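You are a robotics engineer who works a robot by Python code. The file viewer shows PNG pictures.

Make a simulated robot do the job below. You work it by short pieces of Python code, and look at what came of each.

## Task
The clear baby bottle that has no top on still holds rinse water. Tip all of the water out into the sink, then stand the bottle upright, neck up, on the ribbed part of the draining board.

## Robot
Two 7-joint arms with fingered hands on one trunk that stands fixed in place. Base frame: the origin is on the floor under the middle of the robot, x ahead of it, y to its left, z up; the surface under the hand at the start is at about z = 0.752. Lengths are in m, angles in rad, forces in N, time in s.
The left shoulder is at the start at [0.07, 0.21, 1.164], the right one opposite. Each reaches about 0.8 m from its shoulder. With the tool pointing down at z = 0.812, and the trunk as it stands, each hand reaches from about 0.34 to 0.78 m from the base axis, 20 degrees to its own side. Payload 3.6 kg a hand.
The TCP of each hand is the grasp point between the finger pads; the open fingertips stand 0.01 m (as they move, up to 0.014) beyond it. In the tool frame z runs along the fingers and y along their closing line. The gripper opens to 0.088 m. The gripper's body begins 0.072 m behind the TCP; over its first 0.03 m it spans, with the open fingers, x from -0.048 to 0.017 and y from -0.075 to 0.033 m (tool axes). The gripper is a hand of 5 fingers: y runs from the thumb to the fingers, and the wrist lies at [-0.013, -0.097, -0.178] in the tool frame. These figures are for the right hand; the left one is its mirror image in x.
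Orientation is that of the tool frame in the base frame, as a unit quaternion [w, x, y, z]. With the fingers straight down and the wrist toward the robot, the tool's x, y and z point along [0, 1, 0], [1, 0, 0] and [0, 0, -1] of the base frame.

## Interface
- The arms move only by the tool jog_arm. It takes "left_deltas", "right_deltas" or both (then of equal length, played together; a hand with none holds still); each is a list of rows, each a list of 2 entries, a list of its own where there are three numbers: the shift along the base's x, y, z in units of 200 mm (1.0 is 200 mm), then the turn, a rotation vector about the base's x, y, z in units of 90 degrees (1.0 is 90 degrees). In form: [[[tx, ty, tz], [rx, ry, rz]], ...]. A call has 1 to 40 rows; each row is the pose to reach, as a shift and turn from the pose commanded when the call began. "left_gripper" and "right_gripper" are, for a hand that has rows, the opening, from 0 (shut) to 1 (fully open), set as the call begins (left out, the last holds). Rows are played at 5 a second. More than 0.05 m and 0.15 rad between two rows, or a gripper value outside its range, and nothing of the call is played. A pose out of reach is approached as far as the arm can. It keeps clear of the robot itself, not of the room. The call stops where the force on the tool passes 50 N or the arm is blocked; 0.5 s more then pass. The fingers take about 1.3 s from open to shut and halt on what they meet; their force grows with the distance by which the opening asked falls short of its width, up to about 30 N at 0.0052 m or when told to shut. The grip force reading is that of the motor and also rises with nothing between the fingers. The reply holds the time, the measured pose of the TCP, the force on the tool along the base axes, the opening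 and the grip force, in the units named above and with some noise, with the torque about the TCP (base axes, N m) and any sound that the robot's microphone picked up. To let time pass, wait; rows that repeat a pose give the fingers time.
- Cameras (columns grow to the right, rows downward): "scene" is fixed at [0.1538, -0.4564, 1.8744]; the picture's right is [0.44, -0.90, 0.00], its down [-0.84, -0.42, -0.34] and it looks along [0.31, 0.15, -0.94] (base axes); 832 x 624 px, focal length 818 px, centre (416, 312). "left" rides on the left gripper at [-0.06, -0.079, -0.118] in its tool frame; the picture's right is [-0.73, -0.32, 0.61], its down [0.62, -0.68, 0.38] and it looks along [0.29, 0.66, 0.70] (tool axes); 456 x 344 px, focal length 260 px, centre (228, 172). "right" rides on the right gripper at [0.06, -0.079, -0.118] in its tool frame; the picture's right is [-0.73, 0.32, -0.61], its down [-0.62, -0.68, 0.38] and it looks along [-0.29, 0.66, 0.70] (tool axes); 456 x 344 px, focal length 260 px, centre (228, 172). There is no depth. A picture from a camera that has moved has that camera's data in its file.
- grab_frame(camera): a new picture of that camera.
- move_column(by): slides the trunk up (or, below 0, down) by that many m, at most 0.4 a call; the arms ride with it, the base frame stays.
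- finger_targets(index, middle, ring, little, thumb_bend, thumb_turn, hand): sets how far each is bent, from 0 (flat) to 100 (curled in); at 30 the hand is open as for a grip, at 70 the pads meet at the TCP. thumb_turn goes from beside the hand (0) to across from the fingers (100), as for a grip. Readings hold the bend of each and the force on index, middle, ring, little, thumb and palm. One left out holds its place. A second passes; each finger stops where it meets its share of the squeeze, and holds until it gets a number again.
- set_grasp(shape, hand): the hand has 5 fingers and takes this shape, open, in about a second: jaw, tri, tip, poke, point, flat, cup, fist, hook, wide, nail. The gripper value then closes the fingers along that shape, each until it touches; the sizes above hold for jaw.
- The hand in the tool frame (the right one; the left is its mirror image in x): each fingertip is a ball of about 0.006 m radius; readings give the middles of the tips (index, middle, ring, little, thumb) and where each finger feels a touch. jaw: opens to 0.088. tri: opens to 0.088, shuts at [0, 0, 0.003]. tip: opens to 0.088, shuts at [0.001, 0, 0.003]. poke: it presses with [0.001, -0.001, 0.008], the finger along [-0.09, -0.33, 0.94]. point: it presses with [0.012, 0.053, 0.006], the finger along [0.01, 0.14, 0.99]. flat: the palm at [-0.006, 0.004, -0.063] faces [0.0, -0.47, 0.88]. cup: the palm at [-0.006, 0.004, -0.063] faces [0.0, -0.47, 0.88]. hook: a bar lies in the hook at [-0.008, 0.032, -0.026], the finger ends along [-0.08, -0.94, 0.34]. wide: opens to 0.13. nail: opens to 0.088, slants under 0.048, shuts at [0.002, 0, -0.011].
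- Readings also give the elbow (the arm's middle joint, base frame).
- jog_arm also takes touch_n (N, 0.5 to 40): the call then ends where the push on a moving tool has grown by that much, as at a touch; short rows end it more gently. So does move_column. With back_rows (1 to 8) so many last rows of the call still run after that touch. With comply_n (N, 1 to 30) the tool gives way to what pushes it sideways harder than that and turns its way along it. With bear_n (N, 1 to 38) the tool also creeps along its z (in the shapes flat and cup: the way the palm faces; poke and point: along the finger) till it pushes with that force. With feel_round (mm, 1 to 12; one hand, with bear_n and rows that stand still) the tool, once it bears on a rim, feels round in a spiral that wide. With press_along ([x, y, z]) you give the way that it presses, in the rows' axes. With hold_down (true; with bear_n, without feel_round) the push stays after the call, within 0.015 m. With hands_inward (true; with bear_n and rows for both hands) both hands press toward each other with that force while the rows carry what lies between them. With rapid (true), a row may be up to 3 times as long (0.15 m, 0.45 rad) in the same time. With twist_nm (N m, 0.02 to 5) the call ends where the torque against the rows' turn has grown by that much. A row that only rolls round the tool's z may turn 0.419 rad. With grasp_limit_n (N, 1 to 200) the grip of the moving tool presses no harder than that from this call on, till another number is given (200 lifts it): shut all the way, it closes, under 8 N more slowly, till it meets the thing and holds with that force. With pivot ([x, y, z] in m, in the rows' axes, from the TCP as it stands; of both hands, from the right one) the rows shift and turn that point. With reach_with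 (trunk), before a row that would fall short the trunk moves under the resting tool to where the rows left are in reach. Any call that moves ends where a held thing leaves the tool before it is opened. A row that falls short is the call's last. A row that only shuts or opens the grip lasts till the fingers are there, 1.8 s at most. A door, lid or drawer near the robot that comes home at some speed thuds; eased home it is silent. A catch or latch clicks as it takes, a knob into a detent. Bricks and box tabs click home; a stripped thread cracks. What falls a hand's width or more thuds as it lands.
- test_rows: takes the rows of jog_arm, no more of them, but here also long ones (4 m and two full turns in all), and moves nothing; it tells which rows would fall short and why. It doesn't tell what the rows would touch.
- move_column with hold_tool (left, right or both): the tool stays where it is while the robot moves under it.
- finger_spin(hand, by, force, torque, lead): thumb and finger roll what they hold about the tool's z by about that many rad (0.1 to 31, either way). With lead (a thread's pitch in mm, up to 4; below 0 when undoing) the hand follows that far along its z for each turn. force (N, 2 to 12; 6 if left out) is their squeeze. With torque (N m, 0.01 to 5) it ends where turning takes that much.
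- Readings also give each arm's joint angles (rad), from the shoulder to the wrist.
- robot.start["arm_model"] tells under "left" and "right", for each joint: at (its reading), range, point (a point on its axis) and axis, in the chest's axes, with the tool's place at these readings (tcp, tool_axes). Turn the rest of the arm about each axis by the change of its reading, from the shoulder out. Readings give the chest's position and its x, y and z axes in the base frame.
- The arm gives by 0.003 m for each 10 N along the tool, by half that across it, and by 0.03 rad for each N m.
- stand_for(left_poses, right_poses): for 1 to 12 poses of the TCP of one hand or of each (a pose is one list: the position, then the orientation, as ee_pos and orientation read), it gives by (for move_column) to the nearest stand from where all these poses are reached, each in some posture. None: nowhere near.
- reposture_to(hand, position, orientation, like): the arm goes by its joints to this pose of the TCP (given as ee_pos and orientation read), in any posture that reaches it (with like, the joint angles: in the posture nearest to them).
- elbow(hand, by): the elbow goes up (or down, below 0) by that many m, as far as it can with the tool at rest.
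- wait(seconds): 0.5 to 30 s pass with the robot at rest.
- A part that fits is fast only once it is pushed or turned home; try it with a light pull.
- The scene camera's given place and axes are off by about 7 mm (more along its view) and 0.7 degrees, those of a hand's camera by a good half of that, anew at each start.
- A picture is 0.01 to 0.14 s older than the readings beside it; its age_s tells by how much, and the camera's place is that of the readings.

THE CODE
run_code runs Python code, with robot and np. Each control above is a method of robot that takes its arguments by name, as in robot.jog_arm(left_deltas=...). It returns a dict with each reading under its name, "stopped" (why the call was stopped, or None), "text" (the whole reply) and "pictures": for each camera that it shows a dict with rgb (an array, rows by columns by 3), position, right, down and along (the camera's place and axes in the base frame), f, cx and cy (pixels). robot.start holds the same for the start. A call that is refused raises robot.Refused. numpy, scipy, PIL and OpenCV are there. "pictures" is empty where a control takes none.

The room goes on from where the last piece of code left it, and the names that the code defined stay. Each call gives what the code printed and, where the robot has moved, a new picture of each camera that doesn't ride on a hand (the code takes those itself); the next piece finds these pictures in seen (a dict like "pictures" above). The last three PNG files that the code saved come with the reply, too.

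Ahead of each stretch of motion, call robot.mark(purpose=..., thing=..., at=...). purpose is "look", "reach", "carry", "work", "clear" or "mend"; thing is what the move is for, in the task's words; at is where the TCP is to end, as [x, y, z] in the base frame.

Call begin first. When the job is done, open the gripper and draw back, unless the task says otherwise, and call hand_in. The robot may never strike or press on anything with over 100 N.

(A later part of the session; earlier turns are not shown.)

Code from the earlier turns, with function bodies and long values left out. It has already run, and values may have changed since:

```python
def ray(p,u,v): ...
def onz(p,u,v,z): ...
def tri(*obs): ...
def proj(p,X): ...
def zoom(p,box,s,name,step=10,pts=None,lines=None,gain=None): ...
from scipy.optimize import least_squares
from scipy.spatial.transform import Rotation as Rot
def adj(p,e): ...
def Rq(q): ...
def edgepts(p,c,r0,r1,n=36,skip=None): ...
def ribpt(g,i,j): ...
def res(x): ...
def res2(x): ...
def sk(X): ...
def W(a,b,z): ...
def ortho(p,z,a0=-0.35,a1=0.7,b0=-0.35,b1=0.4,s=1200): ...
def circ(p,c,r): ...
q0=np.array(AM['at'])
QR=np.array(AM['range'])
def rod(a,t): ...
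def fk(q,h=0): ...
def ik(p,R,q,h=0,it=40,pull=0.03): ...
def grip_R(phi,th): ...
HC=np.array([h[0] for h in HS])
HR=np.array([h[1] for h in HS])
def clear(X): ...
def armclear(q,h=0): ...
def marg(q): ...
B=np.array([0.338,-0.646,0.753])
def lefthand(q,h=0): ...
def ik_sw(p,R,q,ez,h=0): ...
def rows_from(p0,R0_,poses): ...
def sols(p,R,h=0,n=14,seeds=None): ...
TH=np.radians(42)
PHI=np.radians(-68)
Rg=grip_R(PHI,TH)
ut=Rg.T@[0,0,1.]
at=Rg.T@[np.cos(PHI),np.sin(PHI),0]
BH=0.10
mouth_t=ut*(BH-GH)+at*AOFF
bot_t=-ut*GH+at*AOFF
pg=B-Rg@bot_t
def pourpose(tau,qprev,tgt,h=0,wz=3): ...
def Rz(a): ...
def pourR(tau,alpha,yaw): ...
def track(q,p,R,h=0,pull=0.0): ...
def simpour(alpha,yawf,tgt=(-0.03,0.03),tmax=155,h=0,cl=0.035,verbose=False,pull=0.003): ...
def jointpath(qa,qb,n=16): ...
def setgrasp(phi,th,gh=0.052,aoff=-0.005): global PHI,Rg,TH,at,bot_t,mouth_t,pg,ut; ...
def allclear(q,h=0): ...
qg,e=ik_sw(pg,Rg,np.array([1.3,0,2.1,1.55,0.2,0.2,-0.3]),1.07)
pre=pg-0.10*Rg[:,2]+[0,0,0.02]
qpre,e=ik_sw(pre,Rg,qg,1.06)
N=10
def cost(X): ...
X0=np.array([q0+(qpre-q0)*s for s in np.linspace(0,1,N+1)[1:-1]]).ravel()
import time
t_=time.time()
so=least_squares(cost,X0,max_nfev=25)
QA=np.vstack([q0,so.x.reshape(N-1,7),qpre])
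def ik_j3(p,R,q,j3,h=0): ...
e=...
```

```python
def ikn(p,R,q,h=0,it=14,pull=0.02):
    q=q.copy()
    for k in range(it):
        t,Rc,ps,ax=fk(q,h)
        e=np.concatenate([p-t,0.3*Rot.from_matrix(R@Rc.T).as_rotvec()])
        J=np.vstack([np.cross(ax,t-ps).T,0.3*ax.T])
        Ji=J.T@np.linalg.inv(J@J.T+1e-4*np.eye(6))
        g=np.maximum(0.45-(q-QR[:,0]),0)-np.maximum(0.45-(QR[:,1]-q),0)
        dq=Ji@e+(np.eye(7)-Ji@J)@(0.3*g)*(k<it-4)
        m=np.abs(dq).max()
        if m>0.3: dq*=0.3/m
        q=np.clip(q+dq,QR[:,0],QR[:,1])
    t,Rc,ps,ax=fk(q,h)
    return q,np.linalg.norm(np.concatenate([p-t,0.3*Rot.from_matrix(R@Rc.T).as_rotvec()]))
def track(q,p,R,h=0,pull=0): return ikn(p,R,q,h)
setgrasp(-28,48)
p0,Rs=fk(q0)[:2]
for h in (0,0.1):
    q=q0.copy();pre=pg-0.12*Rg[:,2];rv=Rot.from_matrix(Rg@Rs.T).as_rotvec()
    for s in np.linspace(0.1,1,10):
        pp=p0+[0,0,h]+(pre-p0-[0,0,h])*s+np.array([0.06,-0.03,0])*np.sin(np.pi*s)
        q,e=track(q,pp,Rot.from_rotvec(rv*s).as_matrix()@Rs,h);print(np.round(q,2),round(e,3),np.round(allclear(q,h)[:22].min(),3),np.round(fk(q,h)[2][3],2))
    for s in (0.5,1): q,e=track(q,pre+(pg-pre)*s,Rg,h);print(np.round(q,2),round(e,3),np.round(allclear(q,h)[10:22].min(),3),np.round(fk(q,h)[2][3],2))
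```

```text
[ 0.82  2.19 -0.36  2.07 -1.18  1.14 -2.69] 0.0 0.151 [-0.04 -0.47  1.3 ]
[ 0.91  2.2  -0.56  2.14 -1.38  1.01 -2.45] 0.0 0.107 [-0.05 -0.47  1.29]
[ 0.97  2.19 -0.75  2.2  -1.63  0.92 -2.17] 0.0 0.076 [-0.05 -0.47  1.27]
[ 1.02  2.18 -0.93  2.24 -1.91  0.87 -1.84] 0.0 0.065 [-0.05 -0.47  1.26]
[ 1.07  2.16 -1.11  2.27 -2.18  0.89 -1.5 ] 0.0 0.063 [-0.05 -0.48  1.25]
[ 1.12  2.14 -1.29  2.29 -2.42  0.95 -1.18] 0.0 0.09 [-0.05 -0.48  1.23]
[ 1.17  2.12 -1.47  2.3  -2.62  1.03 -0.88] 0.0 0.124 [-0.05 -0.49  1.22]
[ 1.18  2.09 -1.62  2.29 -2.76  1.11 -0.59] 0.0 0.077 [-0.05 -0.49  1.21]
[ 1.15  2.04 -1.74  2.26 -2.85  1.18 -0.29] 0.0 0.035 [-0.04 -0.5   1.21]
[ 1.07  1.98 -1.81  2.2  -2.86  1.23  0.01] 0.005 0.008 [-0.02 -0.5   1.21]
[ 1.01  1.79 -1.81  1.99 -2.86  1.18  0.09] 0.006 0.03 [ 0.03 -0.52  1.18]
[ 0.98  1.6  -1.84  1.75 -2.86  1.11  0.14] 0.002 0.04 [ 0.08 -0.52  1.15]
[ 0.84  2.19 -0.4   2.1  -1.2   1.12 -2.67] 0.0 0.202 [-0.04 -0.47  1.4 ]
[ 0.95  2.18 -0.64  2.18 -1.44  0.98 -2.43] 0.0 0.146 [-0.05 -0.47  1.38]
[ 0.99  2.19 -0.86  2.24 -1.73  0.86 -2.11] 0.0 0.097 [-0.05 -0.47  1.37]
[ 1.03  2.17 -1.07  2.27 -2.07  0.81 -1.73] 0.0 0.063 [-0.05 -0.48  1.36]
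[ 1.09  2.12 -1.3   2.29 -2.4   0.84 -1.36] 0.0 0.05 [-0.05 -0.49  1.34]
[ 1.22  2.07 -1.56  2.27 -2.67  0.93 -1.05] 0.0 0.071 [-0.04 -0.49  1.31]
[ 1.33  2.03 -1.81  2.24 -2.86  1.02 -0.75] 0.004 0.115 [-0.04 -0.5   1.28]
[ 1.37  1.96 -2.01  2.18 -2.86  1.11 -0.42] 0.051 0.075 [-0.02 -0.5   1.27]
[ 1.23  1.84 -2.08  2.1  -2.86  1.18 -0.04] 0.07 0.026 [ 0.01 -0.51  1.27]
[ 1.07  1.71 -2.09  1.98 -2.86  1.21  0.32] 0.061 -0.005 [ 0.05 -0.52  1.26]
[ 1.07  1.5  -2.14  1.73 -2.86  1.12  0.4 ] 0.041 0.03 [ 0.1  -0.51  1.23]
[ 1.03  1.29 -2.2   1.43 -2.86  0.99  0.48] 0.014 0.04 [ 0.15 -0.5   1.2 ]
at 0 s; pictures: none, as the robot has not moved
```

```python
setgrasp(-28,48)
for h,seed,ez in ((0,[-0.84,1.87,-0.3,1.75,0.34,-0.96,-2.69],1.2),(0.1,[0.46,1.32,-1.49,1.44,0.13,-1.07,-2.76],1.2)):
  qg,e=ik_sw(pg,Rg,np.array(seed),ez,h);print(h,qg,e)
  for tgt in [(-0.04,0.09),(-0.07,0.06)]:
    for alpha in (-45,-60,-75):
      for yaw in (0,-25,-50):
        print(tgt,alpha,yaw,np.round(simpour(np.radians(alpha),np.radians(yaw),tgt=tgt,h=h),3))
```

```text
0 [-0.9338  1.9119 -0.2397  1.7514  0.3648 -0.9903 -2.5983] 4.0364196777542386e-16
(-0.04, 0.09) -45 0 [ 0.888  0.967  0.08   0.     0.197 12.28 ]
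(-0.04, 0.09) -45 -25 [ 0.884  0.977  0.019  0.     0.197 10.061]
(-0.04, 0.09) -45 -50 [0.904 0.993 0.05  0.    0.197 9.253]
(-0.04, 0.09) -60 0 [0.943 0.983 0.    0.019 0.197 9.115]
(-0.04, 0.09) -60 -25 [ 0.953  1.228  0.123  0.     0.197 10.492]
(-0.04, 0.09) -60 -50 [ 0.934  1.     0.     0.174  0.14  10.619]
(-0.04, 0.09) -75 0 [ 0.977  1.233  0.     0.022  0.197 11.884]
(-0.04, 0.09) -75 -25 [0.99  1.044 0.    0.297 0.172 8.294]
(-0.04, 0.09) -75 -50 [0.973 1.038 0.    0.193 0.139 9.132]
(-0.07, 0.06) -45 0 [ 0.949  1.03   0.214  0.     0.205 11.416]
(-0.07, 0.06) -45 -25 [0.941 1.025 0.075 0.    0.205 9.822]
(-0.07, 0.06) -45 -50 [0.945 1.025 0.    0.087 0.205 8.528]
(-0.07, 0.06) -60 0 [0.985 1.039 0.    0.001 0.205 9.233]
(-0.07, 0.06) -60 -25 [0.983 1.036 0.    0.116 0.205 8.089]
(-0.07, 0.06) -60 -50 [0.977 1.284 0.    0.119 0.177 9.071]
(-0.07, 0.06) -75 0 [1.024 1.051 0.    0.145 0.205 8.028]
(-0.07, 0.06) -75 -25 [1.014 1.236 0.    0.147 0.205 9.843]
(-0.07, 0.06) -75 -50 [ 1.258  1.289  0.     0.079  0.205 12.573]
0.1 [ 1.1438  1.2615 -2.3599  1.4271  0.2588 -0.9752 -2.6114] 4.566390058188595e-15
(-0.04, 0.09) -45 0 [ 0.87   0.959  0.     0.014  0.256 11.115]
(-0.04, 0.09) -45 -25 [0.88  0.981 0.    0.017 0.256 9.369]
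(-0.04, 0.09) -45 -50 [0.903 0.967 0.    0.031 0.256 9.555]
(-0.04, 0.09) -60 0 [0.945 0.982 0.    0.025 0.256 9.235]
(-0.04, 0.09) -60 -25 [0.951 0.989 0.    0.027 0.256 9.567]
(-0.04, 0.09) -60 -50 [ 0.931  1.242  0.     0.057  0.256 11.457]
(-0.04, 0.09) -75 0 [ 0.98   1.243  0.     0.07   0.256 11.099]
(-0.04, 0.09) -75 -25 [ 0.973  1.246  0.     0.039  0.256 11.947]
(-0.04, 0.09) -75 -50 [ 1.017  1.252  0.     0.121  0.256 12.844]
(-0.07, 0.06) -45 0 [0.949 1.027 0.    0.03  0.266 8.644]
(-0.07, 0.06) -45 -25 [0.941 1.029 0.    0.053 0.266 7.333]
(-0.07, 0.06) -45 -50 [0.945 1.031 0.    0.127 0.266 7.113]
(-0.07, 0.06) -60 0 [0.985 1.042 0.    0.09  0.266 6.847]
(-0.07, 0.06) -60 -25 [0.983 1.046 0.    0.145 0.266 7.113]
(-0.07, 0.06) -60 -50 [ 0.977  1.213  0.     0.113  0.266 10.245]
(-0.07, 0.06) -75 0 [1.019 1.24  0.    0.125 0.266 8.368]
(-0.07, 0.06) -75 -25 [1.015 1.251 0.    0.191 0.264 9.967]
(-0.07, 0.06) -75 -50 [ 0.993  1.238  0.     0.146  0.266 12.084]
at 0 s; pictures: none, as the robot has not moved
```

```python
def pourpose(tau,qprev,tgt,h=0,wz=2,cl=0.03):
    def f(q):
        t,R,ps,ax=fk(q,h);u=R@ut;m=t+R@mouth_t;s=sk(m)
        sm=np.minimum(q-QR[:,0],QR[:,1]-q)
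        return np.concatenate([[20*(np.arccos(np.clip(u[2],-1,1))-tau)],8*(s[:2]-tgt),[wz*(m[2]-0.85)],60*np.minimum(allclear(q,h)-cl,0),5*np.minimum(sm-0.3,0),0.7*(q-qprev)])
    return least_squares(f,np.clip(qprev+[0,0,0,0,0,0,0.3],QR[:,0]+.01,QR[:,1]-.01),bounds=(QR[:,0],QR[:,1]),max_nfev=30).x
for h,seed,ez in ((0,[-0.84,1.87,-0.3,1.75,0.34,-0.96,-2.69],1.19),(0.14,[0.46,1.12,-1.49,1.24,0.13,-1.07,-2.76],1.19)):
    qg,e=ik_sw(pg,Rg,np.array(seed),ez,h);print(h,qg,e)
    q,e=ik_sw(pg+[0.01,0.02,0.05],Rg,qg,ez+0.02,h)
    for tau in (20,40,60,80,100,120,135,150,160):
        q=pourpose(np.radians(tau),q,np.array([-0.04,0.07]),h)
        t,R,ps,ax=fk(q,h);u=R@ut
        rv=Rot.from_matrix(R@Rg.T).as_rotvec()
        print(tau,np.round(q,2),'m',np.round(sk(t+R@mouth_t),3),'az',round(np.degrees(np.arctan2(u[1],u[0]))),'cl',round(allclear(q,h).min(),3),allclear(q,h).argmin(),'down_t',np.round(R.T@[0,0,-1],2),'el',np.round(ps[3],2),np.round(rv/np.linalg.norm(rv),2))
```

```text
0 [-0.8632  1.8249 -0.2283  1.7514  0.3465 -1.0229 -2.7022] 9.659182004628636e-12
20 [-0.23  1.72 -0.54  1.94  0.38 -1.05 -2.71] m [-0.043  0.066  0.899] az -144 cl 0.039 22 down_t [-0.73  0.31  0.6 ] el [ 0.1  -0.52  1.19] [ 0.59 -0.8  -0.09]
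40 [-0.18  1.6  -0.49  1.87  0.48 -0.96 -2.49] m [-0.035  0.072  0.878] az -148 cl 0.03 1 down_t [-0.62  0.62  0.47] el [ 0.1  -0.52  1.16] [ 0.6  -0.71 -0.38]
60 [-0.14  1.54 -0.43  1.8   0.6  -0.9  -2.19] m [-0.03   0.079  0.871] az -161 cl 0.03 1 down_t [-0.37  0.86  0.34] el [ 0.09 -0.52  1.14] [ 0.54 -0.67 -0.5 ]
80 [-0.16  1.46 -0.32  1.71  0.67 -0.77 -1.82] m [-0.023  0.085  0.854] az -176 cl 0.03 0 down_t [0.04 0.96 0.27] el [ 0.09 -0.51  1.12] [ 0.52 -0.64 -0.56]
100 [-0.45  1.22  0.09  1.73  0.47 -0.6  -1.57] m [-0.004  0.078  0.836] az 175 cl 0.029 22 down_t [0.43 0.89 0.15] el [ 0.05 -0.5   1.06] [ 0.56 -0.64 -0.52]
120 [-0.59  0.93  0.46  1.79  0.38 -0.41 -1.53] m [-0.027  0.084  0.872] az 164 cl 0.03 16 down_t [ 0.73  0.68 -0.02] el [-0.   -0.46  1.01] [ 0.6  -0.67 -0.44]
135 [-0.64  0.8   0.64  1.89  0.35 -0.24 -1.52] m [-0.035  0.078  0.93 ] az 160 cl 0.03 17 down_t [ 0.84  0.51 -0.2 ] el [-0.03 -0.44  0.99] [ 0.64 -0.69 -0.35]
150 [-0.66  0.73  0.74  1.93  0.34  0.   -1.52] m [-0.038  0.074  0.986] az 163 cl 0.03 19 down_t [ 0.85  0.35 -0.4 ] el [-0.04 -0.43  0.98] [ 0.69 -0.68 -0.23]
160 [-0.69  0.72  0.77  1.9   0.37  0.23 -1.52] m [-0.04   0.068  1.013] az 167 cl 0.03 19 down_t [ 0.82  0.23 -0.53] el [-0.05 -0.43  0.98] [ 0.73 -0.66 -0.15]
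0.14 [ 0.5931  1.2052 -1.7119  1.2531  0.1654 -0.9516 -2.7318] 1.8722181492801105e-11
20 [ 0.29  1.23 -1.1   1.5   0.16 -1.03 -2.71] m [-0.04   0.068  0.891] az -147 cl 0.031 22 down_t [-0.73  0.32  0.61] el [ 0.12 -0.49  1.19] [ 0.56 -0.76 -0.31]
40 [ 0.26  1.22 -1.01  1.46  0.3  -0.88 -2.46] m [-0.035  0.071  0.879] az -150 cl 0.031 1 down_t [-0.59  0.63  0.5 ] el [ 0.12 -0.49  1.18] [ 0.59 -0.67 -0.46]
60 [ 0.21  1.22 -0.9   1.43  0.45 -0.7  -2.2 ] m [-0.033  0.074  0.871] az -158 cl 0.03 1 down_t [-0.32  0.87  0.39] el [ 0.11 -0.49  1.19] [ 0.58 -0.62 -0.52]
80 [ 0.12  1.22 -0.77  1.36  0.6  -0.43 -1.95] m [-0.031  0.077  0.857] az -167 cl 0.034 0 down_t [0.09 0.95 0.31] el [ 0.11 -0.49  1.18] [ 0.6  -0.59 -0.54]
100 [-0.03  1.18 -0.62  1.25  0.74 -0.03 -1.8 ] m [-0.029  0.08   0.845] az -176 cl 0.037 22 down_t [0.49 0.84 0.21] el [ 0.09 -0.49  1.17] [ 0.65 -0.57 -0.51]
120 [-0.18  1.1  -0.47  1.15  0.84  0.38 -1.79] m [-0.031  0.079  0.849] az 177 cl 0.042 22 down_t [0.76 0.64 0.02] el [ 0.07 -0.48  1.15] [ 0.7  -0.58 -0.42]
135 [-0.26  1.02 -0.36  1.11  0.88  0.66 -1.81] m [-0.034  0.077  0.868] az 171 cl 0.03 15 down_t [ 0.86  0.48 -0.17] el [ 0.05 -0.47  1.14] [ 0.73 -0.6  -0.34]
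150 [-0.32  1.01 -0.27  1.14  0.91  0.9  -1.84] m [-0.032  0.082  0.918] az 170 cl 0.03 15 down_t [ 0.87  0.32 -0.38] el [ 0.04 -0.47  1.14] [ 0.76 -0.61 -0.23]
160 [-0.35  1.01 -0.22  1.16  0.92  1.05 -1.86] m [-0.033  0.08   0.952] az 169 cl 0.03 15 down_t [ 0.83  0.21 -0.52] el [ 0.04 -0.47  1.14] [ 0.77 -0.62 -0.16]
at 0 s; pictures: none, as the robot has not moved
```

```python
H=0.14
setgrasp(-28,46,gh=0.048)
def jointpath(qa,qb,h,n=13):
    pa,pb=fk(qa,h)[0],fk(qb,h)[0];v=pb-pa
    for s in np.linspace(0,1,n):
        q=qa+(qb-qa)*s;t,R,ps,ax=fk(q,h)
        dl=np.linalg.norm(t-pa-np.clip((t-pa)@v/(v@v),0,1)*v);c=allclear(q,h)[:22]
        print(round(s,2),np.round(t,3),np.round(sk(t)[:2],2),'off',round(dl,2),round(c.min(),3),c.argmin(),round(lefthand(q,h),3),np.round(ps[3],2),np.round(R[:,2],2))
qg,e=ik_sw(pg,Rg,np.array([0.46,1.12,-1.49,1.24,0.13,-1.07,-2.76]),1.19,H);print(qg,e,np.round(allclear(qg,H),3))
pre=pg-0.09*Rg[:,2]+[0,0,0.06]
for ez in (1.26,1.29):
    qpre,e=ik_sw(pre,Rg,qg,ez,H);print(pre,qpre,e)
    jointpath(q0,qpre,H)
for phi in (15,30,45):
    R=grip_R(np.radians(phi),TH);p=W(0.32,0.004,0.903)-R@bot_t
    for ez in (1.2,1.25,1.3):
        q,e=ik_sw(p,R,qg,ez,H);print(phi,ez,np.round(q,2),round(e,3),np.round(fk(q,H)[2][3],2),round(lefthand(q,H),2))
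```

```text
[ 0.7247  1.1687 -1.9392  1.2285  0.1658 -0.9493 -2.5951] 1.6013063962399597e-11 [ 0.031  0.019  0.02   0.029  0.019  0.035  0.054  0.069  0.036  0.045
  0.058  0.074  0.069  0.035  0.149  0.042  0.061  0.09   0.123  0.159
  0.197  0.24  -0.012  0.018  0.048]
[ 0.2872 -0.619   0.9257] [ 1.5915  1.6974 -2.5656  1.8964  0.0743 -1.1939 -2.8491] 4.261147398877414e-05
0.0 [ 0.341 -0.398  1.396] [ 0.06 -0.1 ] off 0.0 0.29 1 0.086 [-0.   -0.48  1.43] [ 0. -0. -1.]
0.08 [ 0.371 -0.389  1.372] [ 0.09 -0.09] off 0.04 0.27 2 0.102 [-0.   -0.49  1.42] [ 0.07  0.23 -0.97]
0.17 [ 0.399 -0.385  1.353] [ 0.11 -0.07] off 0.07 0.249 2 0.123 [ 0.  -0.5  1.4] [ 0.15  0.44 -0.88]
0.25 [ 0.427 -0.389  1.336] [ 0.13 -0.05] off 0.1 0.226 2 0.149 [ 0.   -0.5   1.38] [ 0.25  0.61 -0.75]
0.33 [ 0.453 -0.402  1.316] [ 0.14 -0.02] off 0.12 0.191 8 0.179 [ 0.01 -0.51  1.37] [ 0.37  0.72 -0.59]
0.42 [ 0.475 -0.425  1.289] [0.14 0.01] off 0.15 0.144 8 0.213 [ 0.01 -0.51  1.35] [ 0.5   0.75 -0.44]
0.5 [ 0.491 -0.455  1.251] [0.13 0.05] off 0.17 0.092 8 0.25 [ 0.01 -0.51  1.34] [ 0.64  0.7  -0.33]
0.58 [ 0.496 -0.489  1.201] [0.11 0.07] off 0.18 0.041 8 0.287 [ 0.02 -0.51  1.33] [ 0.76  0.59 -0.27]
0.67 [ 0.487 -0.523  1.142] [0.08 0.09] off 0.17 0.012 3 0.289 [ 0.02 -0.52  1.31] [ 0.86  0.43 -0.28]
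0.75 [ 0.462 -0.554  1.077] [0.04 0.1 ] off 0.16 0.033 3 0.29 [ 0.03 -0.52  1.3 ] [ 0.9   0.24 -0.35]
0.83 [ 0.418 -0.58   1.015] [-0.01  0.08] off 0.12 0.107 9 0.29 [ 0.04 -0.52  1.29] [ 0.88  0.05 -0.47]
0.92 [ 0.359 -0.602  0.962] [-0.07  0.06] off 0.07 0.081 4 0.29 [ 0.04 -0.52  1.29] [ 0.78 -0.14 -0.61]
1.0 [ 0.287 -0.619  0.926] [-0.13  0.02] off 0.0 0.016 2 0.29 [ 0.05 -0.52  1.28] [ 0.61 -0.33 -0.72]
[ 0.2872 -0.619   0.9257] [ 1.1906  1.6522 -2.2134  1.8963  0.0916 -1.1887 -2.781 ] 9.56156710448972e-14
0.0 [ 0.341 -0.398  1.396] [ 0.06 -0.1 ] off 0.0 0.29 1 0.086 [-0.   -0.48  1.43] [ 0. -0. -1.]
0.08 [ 0.373 -0.385  1.371] [ 0.09 -0.09] off 0.04 0.272 2 0.097 [ 0.   -0.49  1.42] [ 0.06  0.23 -0.97]
0.17 [ 0.403 -0.377  1.351] [ 0.12 -0.07] off 0.08 0.254 2 0.115 [ 0.01 -0.5   1.4 ] [ 0.13  0.44 -0.89]
0.25 [ 0.432 -0.377  1.333] [ 0.14 -0.05] off 0.11 0.233 2 0.139 [ 0.01 -0.5   1.39] [ 0.21  0.62 -0.76]
0.33 [ 0.46  -0.387  1.313] [ 0.15 -0.02] off 0.13 0.197 8 0.168 [ 0.02 -0.51  1.38] [ 0.32  0.73 -0.61]
0.42 [ 0.483 -0.408  1.285] [0.15 0.01] off 0.16 0.152 8 0.203 [ 0.02 -0.51  1.36] [ 0.46  0.76 -0.46]
0.5 [ 0.5   -0.438  1.246] [0.14 0.04] off 0.18 0.101 8 0.241 [ 0.03 -0.51  1.35] [ 0.6   0.72 -0.34]
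0.58 [ 0.505 -0.473  1.197] [0.12 0.07] off 0.19 0.051 8 0.28 [ 0.03 -0.51  1.34] [ 0.73  0.62 -0.29]
0.67 [ 0.496 -0.509  1.138] [0.09 0.09] off 0.18 0.024 9 0.281 [ 0.04 -0.52  1.33] [ 0.84  0.46 -0.3 ]
0.75 [ 0.469 -0.544  1.074] [0.05 0.09] off 0.16 0.038 3 0.282 [ 0.05 -0.52  1.32] [ 0.89  0.27 -0.37]
0.83 [ 0.423 -0.574  1.012] [-0.01  0.08] off 0.13 0.105 9 0.283 [ 0.05 -0.52  1.31] [ 0.87  0.07 -0.49]
0.92 [ 0.361 -0.599  0.961] [-0.07  0.06] off 0.07 0.084 4 0.283 [ 0.06 -0.52  1.3 ] [ 0.78 -0.13 -0.61]
1.0 [ 0.287 -0.619  0.926] [-0.13  0.02] off 0.0 0.016 2 0.283 [ 0.06 -0.52  1.29] [ 0.61 -0.33 -0.72]
15 1.2 [ 1.54  0.68 -2.34  1.65  0.35 -1.17 -3.  ] 0.001 [ 0.32 -0.39  1.28] 0.18
15 1.25 [ 1.54  0.68 -2.35  1.65  0.36 -1.17 -3.  ] 0.0 [ 0.32 -0.39  1.28] 0.18
15 1.3 [ 1.64  0.59 -2.52  1.65  0.41 -1.12 -2.88] 0.0 [ 0.34 -0.37  1.3 ] 0.17
30 1.2 [ 1.61  0.74 -2.47  1.68  0.14 -0.93 -3.  ] 0.001 [ 0.31 -0.4   1.29] 0.18
30 1.25 [ 1.62  0.74 -2.47  1.68  0.15 -0.93 -3.  ] 0.001 [ 0.31 -0.4   1.29] 0.18
30 1.3 [ 1.65  0.72 -2.52  1.68  0.15 -0.92 -2.96] 0.0 [ 0.31 -0.4   1.3 ] 0.18
45 1.2 [ 1.63  0.82 -2.5   1.64 -0.12 -0.67 -3.  ] 0.001 [ 0.29 -0.42  1.29] 0.19
45 1.25 [ 1.63  0.82 -2.5   1.64 -0.12 -0.67 -3.  ] 0.001 [ 0.29 -0.42  1.3 ] 0.19
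45 1.3 [ 1.65  0.81 -2.54  1.64 -0.12 -0.67 -2.97] 0.0 [ 0.3  -0.42  1.3 ] 0.19
at 0 s; pictures: none, as the robot has not moved
```

```python
def best(p,R,seed,h,cl=0.02):
    def f(q):
        t,Rc,ps,ax=fk(q,h);sm=np.minimum(q-QR[:,0],QR[:,1]-q)
        return np.concatenate([(p-t)*100,30*Rot.from_matrix(R@Rc.T).as_rotvec(),np.exp(-3*sm),20*np.minimum(allclear(q,h)[15:22]-cl,0)])
    s=least_squares(f,np.clip(seed,QR[:,0]+.02,QR[:,1]-.02),bounds=(QR[:,0],QR[:,1]),max_nfev=40);return s.x,np.linalg.norm(s.fun[:6])/100
print('B grasp')
for h in (0.1,0.18):
  for phi,th in ((-40,46),(-50,46),(-60,46),(-50,52)):
    setgrasp(phi,th,gh=0.048)
    q,e=best(pg,Rg,np.array([0.6,1.1,-1.3,1.2,-2.5,1.1,0.1]),h)
    print(h,phi,th,np.round(q,2),round(e,3),round(marg(q),2),np.round(fk(q,h)[2][3],2),np.round(allclear(q,h)[10:22].min(),3))
setgrasp(-50,46,gh=0.048)
for nm,seed in (('A',[1.2,0.9,-2.,1.6,0.15,-0.9,-2.8]),('B',[0.4,0.7,-0.5,1.6,-2.4,1.0,-0.5])):
  for h in (0,0.1,0.18):
    for phi in (-10,10,30,50):
        R=grip_R(np.radians(phi),TH);p=W(0.30,-0.02,0.903)-R@bot_t
        q,e=best(p,R,np.array(seed),h);print(nm,h,phi,np.round(q,2),round(e,3),round(marg(q),2),np.round(fk(q,h)[2][3],2))
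```

```text
B grasp
0.1 -40 46 [ 1.03  1.21 -2.18  1.36 -2.7   1.09  0.52] 0.001 0.16 [ 0.18 -0.49  1.18] 0.05
0.1 -50 46 [ 1.03  1.15 -2.14  1.29 -2.52  1.16  0.5 ] 0.0 0.25 [ 0.19 -0.48  1.18] 0.061
0.1 -60 46 [ 1.06  1.08 -2.16  1.19 -2.32  1.21  0.5 ] 0.0 0.2 [ 0.21 -0.47  1.17] 0.061
0.1 -50 52 [ 1.04  1.18 -2.09  1.28 -2.43  1.13  0.34] 0.0 0.28 [ 0.18 -0.48  1.18] 0.068
0.18 -40 46 [ 0.8   0.93 -2.18  0.94 -2.61  0.91  0.62] 0.0 0.25 [ 0.2  -0.44  1.19] 0.049
0.18 -50 46 [ 0.77  0.88 -2.07  0.84 -2.43  0.97  0.51] 0.0 0.43 [ 0.21 -0.43  1.18] 0.061
0.18 -60 46 [ 0.75  0.8  -2.01  0.68 -2.24  1.02  0.42] 0.0 0.39 [ 0.22 -0.41  1.17] 0.061
0.18 -50 52 [ 0.78  0.91 -2.02  0.85 -2.35  0.95  0.34] 0.0 0.47 [ 0.21 -0.44  1.19] 0.068
A 0 -10 [ 2.05  0.47 -2.56  1.87  1.05 -1.41 -2.8 ] 0.001 0.0 [ 0.33 -0.33  1.27]
A 0 10 [ 2.07  0.69 -2.56  2.02  0.69 -1.29 -2.99] 0.001 0.01 [ 0.3  -0.39  1.26]
A 0 30 [ 1.99  0.82 -2.57  2.06  0.29 -1.13 -3.  ] 0.044 0.0 [ 0.28 -0.42  1.23]
A 0 50 [ 1.93  1.04 -2.57  1.87 -0.25 -0.53 -3.  ] 0.063 0.0 [ 0.24 -0.47  1.2 ]
A 0.1 -10 [ 1.75  0.45 -2.52  1.7   0.88 -1.41 -2.71] 0.001 0.01 [ 0.35 -0.33  1.29]
A 0.1 10 [ 1.73  0.67 -2.47  1.85  0.49 -1.3  -2.89] 0.001 0.09 [ 0.32 -0.39  1.28]
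A 0.1 30 [ 1.78  0.81 -2.57  1.9   0.17 -1.02 -3.  ] 0.002 0.0 [ 0.29 -0.42  1.29]
A 0.1 50 [ 1.76  0.95 -2.57  1.8  -0.24 -0.63 -3.  ] 0.015 0.0 [ 0.26 -0.45  1.28]
A 0.18 -10 [ 1.49  0.41 -2.45  1.49  0.76 -1.38 -2.69] 0.001 0.04 [ 0.36 -0.32  1.3 ]
A 0.18 10 [ 1.47  0.61 -2.4   1.64  0.36 -1.26 -2.84] 0.001 0.15 [ 0.33 -0.37  1.3 ]
A 0.18 30 [ 1.49  0.75 -2.45  1.69  0.03 -1.   -2.92] 0.001 0.08 [ 0.31 -0.41  1.3 ]
A 0.18 50 [ 1.49  0.86 -2.46  1.63 -0.35 -0.66 -2.91] 0.001 0.09 [ 0.28 -0.43  1.31]
B 0 -10 [ 2.05  0.47 -2.56  1.87 -2.09  1.41  0.34] 0.001 0.0 [ 0.33 -0.34  1.27]
B 0 10 [ 1.97  0.79 -2.4   2.02 -2.5   1.36  0.04] 0.001 0.05 [ 0.29 -0.41  1.23]
B 0 30 [ 1.72  1.1  -2.08  2.07 -2.73  1.13 -0.42] 0.001 0.13 [ 0.23 -0.47  1.18]
B 0 50 [ 0.67  1.18 -0.83  2.   -2.58  0.88 -1.23] 0.0 0.28 [ 0.17 -0.49  1.07]
B 0.1 -10 [ 1.74  0.45 -2.51  1.7  -2.26  1.41  0.43] 0.001 0.0 [ 0.35 -0.33  1.29]
B 0.1 10 [ 1.67  0.72 -2.38  1.85 -2.68  1.33  0.17] 0.001 0.08 [ 0.32 -0.4   1.27]
B 0.1 30 [ 1.75  0.85 -2.45  1.89 -2.86  1.02 -0.02] 0.016 0.0 [ 0.29 -0.43  1.28]
B 0.1 50 [ 0.13  0.65 -0.18  1.84 -2.73  0.88 -1.79] 0.001 0.13 [ 0.13 -0.39  1.03]
B 0.18 -10 [ 1.49  0.42 -2.43  1.49 -2.39  1.38  0.44] 0.001 0.03 [ 0.36 -0.32  1.3 ]
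B 0.18 10 [ 1.46  0.61 -2.39  1.64 -2.77  1.26  0.29] 0.001 0.09 [ 0.33 -0.37  1.3 ]
B 0.18 30 [ 1.61  0.62 -2.57  1.67 -2.86  0.98  0.21] 0.035 0.0 [ 0.33 -0.38  1.33]
B 0.18 50 [ 0.07  0.3   0.05  1.63 -2.74  0.76 -2.25] 0.001 0.12 [ 0.12 -0.3   1.06]
at 0 s; pictures: none, as the robot has not moved
```

```python
def grip_D(phi,th): return grip_R(phi,th)@np.diag([-1,-1,1.])
def setgrasp(phi,th,gh=0.048,aoff=0.0,rev=False):
    global Rg,ut,at,mouth_t,bot_t,pg,PHI,TH
    PHI,TH=np.radians(phi),np.radians(th)
    Rg=(grip_D if rev else grip_R)(PHI,TH);ut=Rg.T@[0,0,1.];at=Rg.T@[np.cos(PHI),np.sin(PHI),0]
    mouth_t=ut*(BH-gh)+at*aoff;bot_t=-ut*gh+at*aoff;pg=B-Rg@bot_t
for h in (0,0.1):
  for phi,th in ((-90,42),(-105,42),(-120,42),(-135,42),(-110,35)):
    setgrasp(phi,th,gh=0.042,rev=True)
    ss=sols(pg,Rg,h,n=16);ss=[best(pg,Rg,q,h)[0] for q in ss]
    ss.sort(key=lambda q:np.abs(q-q0).sum());last=None
    for q in ss:
        if last is not None and any(np.abs(q-l).max()<0.3 for l in last): continue
        last=(last or [])+[q];c=allclear(q,h)
        if len(last)<4: print(h,phi,th,np.round(q,2),round(marg(q),2),np.round(fk(q,h)[2][3],2),np.round([c[:10].min(),c[10:15].min(),c[15:22].min()],3))
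```

```text
0 -90 42 [ 0.33  0.01  1.3   1.75  0.26 -1.01 -1.76] 0.4 [ 0.18 -0.24  0.88] [ 0.029  0.034 -0.065]
0 -90 42 [ 0.39  1.66 -1.36  1.74 -0.28 -0.76  1.35] 0.65 [ 0.08 -0.52  1.17] [0.025 0.03  0.032]
0 -90 42 [-0.87  1.08  0.4   1.74 -0.06 -0.66  0.49] 0.28 [-0.02 -0.49  1.06] [0.026 0.031 0.009]
0 -105 42 [ 1.12 -0.01  1.98  1.74  0.03 -0.82 -2.52] 0.39 [ 0.34 -0.23  1.02] [0.025 0.04  0.017]
0 -105 42 [ 0.37 -0.04  1.23  1.75 -0.09 -0.86 -1.41] 0.36 [ 0.19 -0.23  0.88] [ 0.029  0.043 -0.062]
0 -105 42 [-0.7   1.15  0.22  1.74 -0.03 -0.97  0.66] 0.44 [ 0.02 -0.49  1.06] [0.025 0.04  0.017]
0 -120 42 [ 1.14 -0.06  1.95  1.67 -0.12 -0.49 -2.24] 0.34 [ 0.35 -0.22  1.03] [0.025 0.052 0.023]
0 -120 42 [-0.09  1.44 -0.6   1.67  0.19 -1.2   1.06] 0.21 [ 0.09 -0.51  1.11] [0.025 0.052 0.05 ]
0 -120 42 [ 0.23  1.48 -0.96  1.67  0.22 -1.19  1.12] 0.22 [ 0.1  -0.51  1.12] [0.025 0.052 0.053]
0 -135 42 [ 1.37  1.36 -2.17  1.55 -2.63  1.31 -1.86] 0.11 [ 0.15 -0.51  1.13] [0.025 0.052 0.079]
0 -135 42 [ 1.25 -0.02  2.02  1.55 -0.56 -0.16 -1.79] 0.38 [ 0.36 -0.23  1.06] [0.025 0.051 0.046]
0 -135 42 [ 1.29  1.37 -2.07  1.55  0.49 -1.32  1.26] 0.1 [ 0.15 -0.51  1.13] [0.025 0.051 0.078]
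0 -110 35 [ 1.14 -0.05  2.02  1.71  0.21 -0.63 -2.7 ] 0.3 [ 0.34 -0.22  1.03] [0.025 0.036 0.009]
0 -110 35 [-0.48  1.3  -0.15  1.71 -0.06 -1.17  0.87] 0.25 [ 0.06 -0.51  1.08] [0.025 0.035 0.02 ]
0 -110 35 [ 0.23  1.49 -1.05  1.71  0.03 -1.17  1.11] 0.24 [ 0.1  -0.51  1.12] [0.025 0.035 0.032]
0.1 -90 42 [-0.26  1.27 -0.63  1.41  2.66  0.67 -1.86] 0.2 [ 0.07 -0.5   1.16] [0.025 0.03  0.028]
0.1 -90 42 [ 0.75  0.05  1.92  1.41  0.34 -0.9  -2.62] 0.39 [ 0.27 -0.25  1.04] [0.026 0.031 0.01 ]
0.1 -90 42 [-0.38  1.2  -0.41  1.41 -0.47 -0.63  1.15] 0.77 [ 0.05 -0.49  1.14] [0.025 0.03  0.026]
0.1 -105 42 [-0.35  0.84  0.02  1.4   2.83  0.78 -2.55] 0.03 [ 0.03 -0.44  1.06] [0.025 0.039 0.014]
0.1 -105 42 [ 0.79 -0.01  1.89  1.4   0.28 -0.6  -2.44] 0.39 [ 0.28 -0.23  1.04] [0.025 0.04  0.015]
0.1 -105 42 [-0.35  0.9  -0.05  1.4  -0.29 -0.8   0.66] 0.62 [ 0.03 -0.45  1.08] [0.025 0.04  0.019]
0.1 -120 42 [-0.18  0.64  0.16  1.33  2.76  0.97 -2.69] 0.1 [ 0.06 -0.4   1.02] [0.025 0.051 0.01 ]
0.1 -120 42 [ 0.82 -0.03  1.85  1.33 -0.   -0.29 -2.04] 0.37 [ 0.29 -0.23  1.05] [0.025 0.051 0.026]
0.1 -120 42 [ 0.52 -0.05  1.43  1.33 -0.54 -0.38 -1.07] 0.35 [ 0.23 -0.22  1.  ] [0.026 0.052 0.006]
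0.1 -135 42 [ 0.01  0.53  0.24  1.2   2.62  1.13 -2.69] 0.24 [ 0.1  -0.37  1.  ] [0.025 0.051 0.009]
0.1 -135 42 [ 1.02  0.06  2.08  1.2  -0.29  0.03 -1.91] 0.46 [ 0.32 -0.25  1.09] [0.025 0.051 0.058]
0.1 -135 42 [ 0.67 -0.02  1.53  1.2  -1.38 -0.38 -0.29] 0.38 [ 0.26 -0.23  1.03] [0.025 0.051 0.02 ]
0.1 -110 35 [ 0.72 -0.06  1.79  1.36  0.41 -0.36 -2.48] 0.34 [ 0.27 -0.22  1.03] [0.026 0.036 0.   ]
0.1 -110 35 [-0.19  1.   -0.38  1.35 -0.32 -1.01  0.86] 0.4 [ 0.06 -0.46  1.09] [0.025 0.035 0.017]
0.1 -110 35 [ 0.2   1.2  -1.08  1.35 -0.14 -1.07  1.18] 0.34 [ 0.11 -0.49  1.14] [0.025 0.035 0.032]
at 0 s; pictures: none, as the robot has not moved
```

```python
for th in (46,55):
  setgrasp(-28,th,gh=0.048,aoff=-0.005)
  for h in (0.14,0.2,0.235):
    q,e=best(pg,Rg,np.array([0.7,1.1,-1.9,1.2,0.15,-0.9,-2.6]),h);print('grasp',th,h,np.round(q,2),round(e,3),round(marg(q),2),np.round(fk(q,h)[2][3],2))
    for ab in ((0.29,0.03),(0.29,0.10),(0.36,0.075)):
      o=[]
      for phi in (-10,5,20,35,50):
        R=grip_R(np.radians(phi),TH);p=W(*ab,0.903)-R@bot_t
        q,e=best(p,R,np.array([1.2,0.7,-2.2,1.5,0.15,-0.9,-2.7]),h);o.append((marg(q) if e<0.003 else -1,phi,q))
      m,phi,q=max(o,key=lambda t:t[0]);print('   ',ab,np.round([t[0] for t in o],2),phi,np.round(q,2),np.round(fk(q,h)[2][3],2))
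```

```text
grasp 46 0.14 [ 0.75  1.16 -1.99  1.23  0.17 -0.95 -2.58] 0.0 0.42 [ 0.16 -0.48  1.19]
    (0.29, 0.03) [0.1  0.1  0.04 0.03 0.07] 5 [ 1.59  0.66 -2.43  1.61  0.49 -1.19 -2.91] [ 0.33 -0.38  1.29]
    (0.29, 0.1) [0.02 0.01 0.01 0.05 0.21] 50 [ 1.5   0.89 -2.36  1.23 -0.57 -0.23 -2.71] [ 0.28 -0.44  1.27]
    (0.36, 0.075) [-1.    0.    0.    0.03  0.11] 50 [ 1.54  0.69 -2.45  1.19 -0.29 -0.31 -2.81] [ 0.32 -0.39  1.28]
grasp 46 0.2 [ 0.59  0.94 -1.94  0.86  0.19 -0.81 -2.51] 0.0 0.49 [ 0.18 -0.44  1.19]
    (0.29, 0.03) [0.15 0.14 0.11 0.11 0.21] 50 [ 1.37  0.87 -2.35  1.38 -0.5  -0.48 -2.79] [ 0.28 -0.43  1.3 ]
    (0.29, 0.1) [0.04 0.06 0.09 0.18 0.46] 50 [ 1.22  0.82 -2.1   1.01 -0.88 -0.2  -2.51] [ 0.28 -0.42  1.27]
    (0.36, 0.075) [-1.    0.    0.04  0.12  0.28] 50 [ 1.3   0.63 -2.28  0.97 -0.51 -0.27 -2.67] [ 0.32 -0.37  1.28]
grasp 46 0.235 [ 0.48  0.73 -1.9   0.47  0.24 -0.64 -2.52] 0.001 0.43 [ 0.18 -0.39  1.18]
    (0.29, 0.03) [0.19 0.16 0.14 0.16 0.29] 50 [ 1.23  0.82 -2.25  1.25 -0.61 -0.46 -2.72] [ 0.28 -0.42  1.31]
    (0.29, 0.1) [0.02 0.07 0.13 0.25 0.71] 50 [ 1.    0.76 -1.79  0.83 -1.28 -0.13 -2.29] [ 0.27 -0.4   1.26]
    (0.36, 0.075) [-1.    0.    0.06  0.16  0.44] 50 [ 1.14  0.57 -2.12  0.77 -0.75 -0.21 -2.53] [ 0.31 -0.36  1.27]
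grasp 55 0.14 [ 0.94  1.17 -2.18  1.24  0.39 -0.86 -2.77] 0.001 0.23 [ 0.18 -0.48  1.21]
    (0.29, 0.03) [ 0.01 -1.   -1.   -1.   -1.  ] -10 [ 1.64  0.49 -2.48  1.45  0.96 -1.24 -2.99] [ 0.35 -0.34  1.3 ]
    (0.29, 0.1) [-1 -1 -1 -1 -1] -10 [ 1.62  0.47 -2.57  1.26  0.95 -1.07 -3.  ] [ 0.35 -0.34  1.29]
    (0.36, 0.075) [-1 -1 -1 -1 -1] -10 [ 1.59  0.3  -2.57  1.14  1.08 -1.09 -3.  ] [ 0.37 -0.28  1.29]
grasp 55 0.2 [ 0.74  0.95 -2.14  0.89  0.44 -0.72 -2.71] 0.0 0.29 [ 0.19 -0.45  1.21]
    (0.29, 0.03) [ 0.03  0.   -1.   -1.    0.  ] -10 [ 1.46  0.44 -2.44  1.27  0.9  -1.18 -2.98] [ 0.35 -0.32  1.31]
    (0.29, 0.1) [-1.   -1.   -1.   -1.    0.11] 50 [ 1.41  0.72 -2.46  1.05 -0.41 -0.21 -2.79] [ 0.31 -0.4   1.31]
    (0.36, 0.075) [-1 -1 -1 -1 -1] -10 [ 1.43  0.24 -2.57  0.96  1.06 -1.02 -3.  ] [ 0.37 -0.27  1.3 ]
grasp 55 0.235 [ 0.61  0.77 -2.14  0.56  0.56 -0.58 -2.74] 0.001 0.26 [ 0.19 -0.41  1.2 ]
    (0.29, 0.03) [0.02 0.02 0.01 0.02 0.07] 50 [ 1.39  0.72 -2.49  1.29 -0.29 -0.47 -2.91] [ 0.3  -0.4   1.34]
    (0.29, 0.1) [-1.   -1.   -1.    0.02  0.24] 50 [ 1.25  0.68 -2.33  0.89 -0.59 -0.18 -2.67] [ 0.3  -0.39  1.3 ]
    (0.36, 0.075) [-1.   -1.   -1.   -1.    0.09] 50 [ 1.29  0.48 -2.47  0.81 -0.24 -0.21 -2.81] [ 0.33 -0.34  1.3 ]
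at 0 s; pictures: none, as the robot has not moved
```

```python
H=0.19
for phi,th in ((-30,42),(-36,42),(-36,39)):
    setgrasp(phi,th,gh=0.048,aoff=-0.005)
    qg,e=best(pg,Rg,np.array([0.7,1.1,-1.9,1.2,0.15,-0.9,-2.6]),H);print('grasp',phi,th,np.round(qg,2),round(e,3),np.round(allclear(qg,H)[:22],3))
setgrasp(-34,42,gh=0.048,aoff=-0.005)
qg,e=best(pg,Rg,np.array([0.7,1.1,-1.9,1.2,0.15,-0.9,-2.6]),H)
qh=q0.copy()
for h in np.linspace(0,H,10): qh,e=ikn(p0,Rs,qh,h)
print('held',np.round(qh,2),e)
for off,phi,th in (([-0.04,0.05,0.16],-25,48),([-0.04,0.07,0.2],-10,52),([-0.05,0.04,0.13],-34,42)):
    pre=pg+off;Rp=grip_R(np.radians(phi),np.radians(th))
    qpre,e=best(pre,Rp,qg,H);print(pre,np.round(qpre,2),e)
    jointpath(qh,qpre,H,9)
```

```text
grasp -30 42 [ 0.57  0.95 -1.88  0.9   0.14 -0.88 -2.45] 0.0 [0.03  0.018 0.019 0.029 0.02  0.035 0.052 0.066 0.037 0.045 0.056 0.068
 0.063 0.028 0.143 0.03  0.048 0.078 0.113 0.15  0.185 0.224]
grasp -36 42 [ 0.61  0.92 -1.92  0.87  0.29 -0.92 -2.48] 0.0 [0.029 0.018 0.019 0.028 0.024 0.035 0.052 0.066 0.043 0.05  0.056 0.068
 0.067 0.035 0.15  0.036 0.051 0.078 0.112 0.149 0.192 0.222]
grasp -36 39 [ 0.57  0.9  -1.87  0.84  0.22 -0.94 -2.43] 0.0 [0.029 0.017 0.017 0.028 0.023 0.035 0.051 0.064 0.043 0.049 0.052 0.063
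 0.062 0.03  0.143 0.027 0.042 0.07  0.104 0.141 0.176 0.214]
held [ 1.02  2.11 -0.9   2.38 -1.51  0.9  -2.69] 3.4574771471734453e-13
[ 0.3021 -0.5988  0.961 ] [-0.34  1.59 -0.72  1.89  0.11 -1.19 -2.76] 0.0008293458722919857
0.0 [ 0.341 -0.398  1.256] [ 0.06 -0.1 ] off 0.0 0.2 2 0.156 [-0.04 -0.48  1.44] [ 0. -0. -1.]
0.12 [ 0.375 -0.351  1.243] [ 0.12 -0.11] off 0.06 0.22 2 0.149 [-0.01 -0.49  1.45] [ 0.04  0.3  -0.95]
0.25 [ 0.41  -0.325  1.236] [ 0.16 -0.1 ] off 0.1 0.223 8 0.156 [ 0.02 -0.5   1.45] [ 0.12  0.55 -0.82]
0.38 [ 0.447 -0.325  1.225] [ 0.19 -0.08] off 0.13 0.199 8 0.176 [ 0.05 -0.51  1.44] [ 0.26  0.71 -0.65]
0.5 [ 0.478 -0.354  1.198] [ 0.19 -0.03] off 0.15 0.158 8 0.207 [ 0.07 -0.51  1.42] [ 0.46  0.73 -0.51]
0.62 [ 0.49  -0.407  1.15 ] [0.16 0.01] off 0.17 0.109 8 0.254 [ 0.08 -0.51  1.4 ] [ 0.66  0.6  -0.45]
0.75 [ 0.469 -0.475  1.085] [0.1  0.05] off 0.15 0.07 3 0.263 [ 0.09 -0.52  1.38] [ 0.8   0.36 -0.49]
0.88 [ 0.406 -0.543  1.016] [0.   0.05] off 0.1 0.109 3 0.269 [ 0.09 -0.52  1.36] [ 0.79  0.04 -0.61]
1.0 [ 0.302 -0.599  0.961] [-0.11  0.02] off 0.0 0.052 2 0.277 [ 0.09 -0.52  1.34] [ 0.61 -0.28 -0.74]
[ 0.3021 -0.5788  1.001 ] [-0.59  1.92 -0.69  2.05 -0.02 -1.04 -2.55] 0.00030240561528982923
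0.0 [ 0.341 -0.398  1.256] [ 0.06 -0.1 ] off 0.0 0.2 2 0.156 [-0.04 -0.48  1.44] [ 0. -0. -1.]
0.12 [ 0.361 -0.359  1.235] [ 0.1  -0.11] off 0.05 0.211 2 0.153 [-0.01 -0.49  1.46] [-0.    0.27 -0.96]
0.25 [ 0.383 -0.335  1.218] [ 0.13 -0.11] off 0.08 0.213 4 0.162 [ 0.01 -0.49  1.47] [ 0.04  0.5  -0.87]
0.38 [ 0.407 -0.332  1.199] [ 0.15 -0.1 ] off 0.11 0.193 8 0.181 [ 0.04 -0.49  1.47] [ 0.14  0.66 -0.74]
0.5 [ 0.428 -0.352  1.17 ] [ 0.15 -0.07] off 0.13 0.162 8 0.208 [ 0.07 -0.5   1.47] [ 0.3   0.71 -0.64]
0.62 [ 0.436 -0.393  1.129] [ 0.13 -0.04] off 0.13 0.131 8 0.239 [ 0.09 -0.5   1.46] [ 0.48  0.64 -0.6 ]
0.75 [ 0.421 -0.45   1.08 ] [ 0.08 -0.01] off 0.12 0.098 3 0.235 [ 0.11 -0.5   1.45] [ 0.62  0.46 -0.63]
0.88 [ 0.376 -0.515  1.033] [0.   0.01] off 0.07 0.112 3 0.234 [ 0.13 -0.5   1.43] [ 0.68  0.2  -0.71]
1.0 [ 0.302 -0.579  1.001] [-0.1  0. ] off 0.0 0.091 2 0.236 [ 0.14 -0.5   1.42] [ 0.61 -0.11 -0.79]
[ 0.2921 -0.6088  0.931 ] [ 0.75  1.44 -1.88  1.76  0.12 -1.29 -2.55] 0.0007919416886278432
0.0 [ 0.341 -0.398  1.256] [ 0.06 -0.1 ] off 0.0 0.2 2 0.156 [-0.04 -0.48  1.44] [ 0. -0. -1.]
0.12 [ 0.377 -0.357  1.239] [ 0.11 -0.1 ] off 0.06 0.209 2 0.159 [-0.02 -0.5   1.43] [ 0.08  0.38 -0.92]
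0.25 [ 0.415 -0.342  1.231] [ 0.15 -0.09] off 0.1 0.197 8 0.179 [ 0.01 -0.51  1.42] [ 0.2   0.65 -0.73]
0.38 [ 0.452 -0.357  1.214] [ 0.17 -0.05] off 0.13 0.16 8 0.215 [ 0.03 -0.51  1.4 ] [ 0.39  0.76 -0.52]
0.5 [ 0.479 -0.399  1.175] [ 0.16 -0.  ] off 0.15 0.114 8 0.258 [ 0.05 -0.52  1.38] [ 0.61  0.7  -0.37]
0.62 [ 0.48  -0.456  1.113] [0.12 0.04] off 0.16 0.077 9 0.277 [ 0.07 -0.52  1.36] [ 0.8   0.5  -0.34]
0.75 [ 0.448 -0.516  1.039] [0.05 0.06] off 0.14 0.087 3 0.277 [ 0.08 -0.52  1.34] [ 0.88  0.21 -0.42]
0.88 [ 0.382 -0.569  0.973] [-0.03  0.05] off 0.08 0.121 4 0.277 [ 0.1  -0.52  1.32] [ 0.82 -0.11 -0.56]
1.0 [ 0.292 -0.609  0.931] [-0.12  0.02] off 0.0 0.029 2 0.278 [ 0.11 -0.51  1.3 ] [ 0.62 -0.41 -0.67]
at 0 s; pictures: none, as the robot has not moved
```

```python
def simpour(alpha,yawf,tgt=(-0.03,0.03),tmax=155,h=0,cl=0.035,verbose=False,z0=0.89):
    q=qg.copy()
    for s in np.linspace(0,1,5): q,e=track(q,pg+[0,0,0.04*s],Rg,h)
    z=z0;out=[];trav=0
    for tau in np.radians(np.linspace(0,tmax,13)):
        R=pourR(tau,alpha,yawf*tau/np.radians(tmax))
        zz=max(z-0.01,0.87)
        for k in range(12):
            p=W(tgt[0],tgt[1],zz)-R@mouth_t
            q2,e=track(q,p,R,h);c=allclear(q2,h)
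            if c.min()>=cl: break
            zz+=max(0.004,cl-c.min())
        z=zz;trav+=np.abs(q2-q).sum();q=q2;out.append((np.degrees(tau),z,marg(q),e,abs(q[5])))
        if verbose: print(round(np.degrees(tau)),round(z,3),np.round(q,2),round(e,3),c.argmin(),np.round(fk(q,h)[2][3],2),np.round(R.T@[0,0,-1],2))
    o=np.array(out);return o[8,1],o[-1,1],o[:,2].min(),o[:,3].max(),o[:,4].min(),trav
for tgt in [(-0.05,0.08),(-0.02,0.07)]:
    for alpha in (-35,-50,-65):
      for yaw in (15,-10,-35):
        print(tgt,alpha,yaw,np.round(simpour(np.radians(alpha),np.radians(yaw),tgt=tgt,h=H),3))
```

```text
(-0.05, 0.08) -35 15 [ 0.904  1.011  0.     0.08   0.063 12.88 ]
(-0.05, 0.08) -35 -10 [ 0.87   0.988  0.297  0.     0.208 12.84 ]
(-0.05, 0.08) -35 -35 [ 0.87   0.974  0.297  0.     0.264 11.569]
(-0.05, 0.08) -50 15 [ 0.914  0.997  0.015  0.     0.529 10.474]
(-0.05, 0.08) -50 -10 [0.918 0.99  0.097 0.    0.608 9.046]
(-0.05, 0.08) -50 -35 [0.92  0.989 0.071 0.    0.706 8.655]
(-0.05, 0.08) -65 15 [0.968 1.007 0.066 0.    0.857 8.734]
(-0.05, 0.08) -65 -10 [0.966 0.995 0.066 0.    0.914 8.561]
(-0.05, 0.08) -65 -35 [0.947 0.959 0.    0.002 0.95  8.801]
(-0.02, 0.07) -35 15 [ 0.87   0.998  0.     0.037  0.108 13.37 ]
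(-0.02, 0.07) -35 -10 [ 0.87   0.959  0.157  0.     0.082 14.017]
(-0.02, 0.07) -35 -35 [ 0.87   0.986  0.227  0.     0.364 10.685]
(-0.02, 0.07) -50 15 [ 0.902  0.968  0.038  0.     0.573 10.398]
(-0.02, 0.07) -50 -10 [0.931 1.001 0.086 0.    0.674 8.963]
(-0.02, 0.07) -50 -35 [0.931 0.999 0.067 0.    0.776 8.762]
(-0.02, 0.07) -65 15 [0.977 1.018 0.063 0.    0.928 8.766]
(-0.02, 0.07) -65 -10 [0.978 1.012 0.064 0.    1.005 8.871]
(-0.02, 0.07) -65 -35 [0.965 0.981 0.003 0.    1.052 9.208]
at 0 s; pictures: none, as the robot has not moved
```

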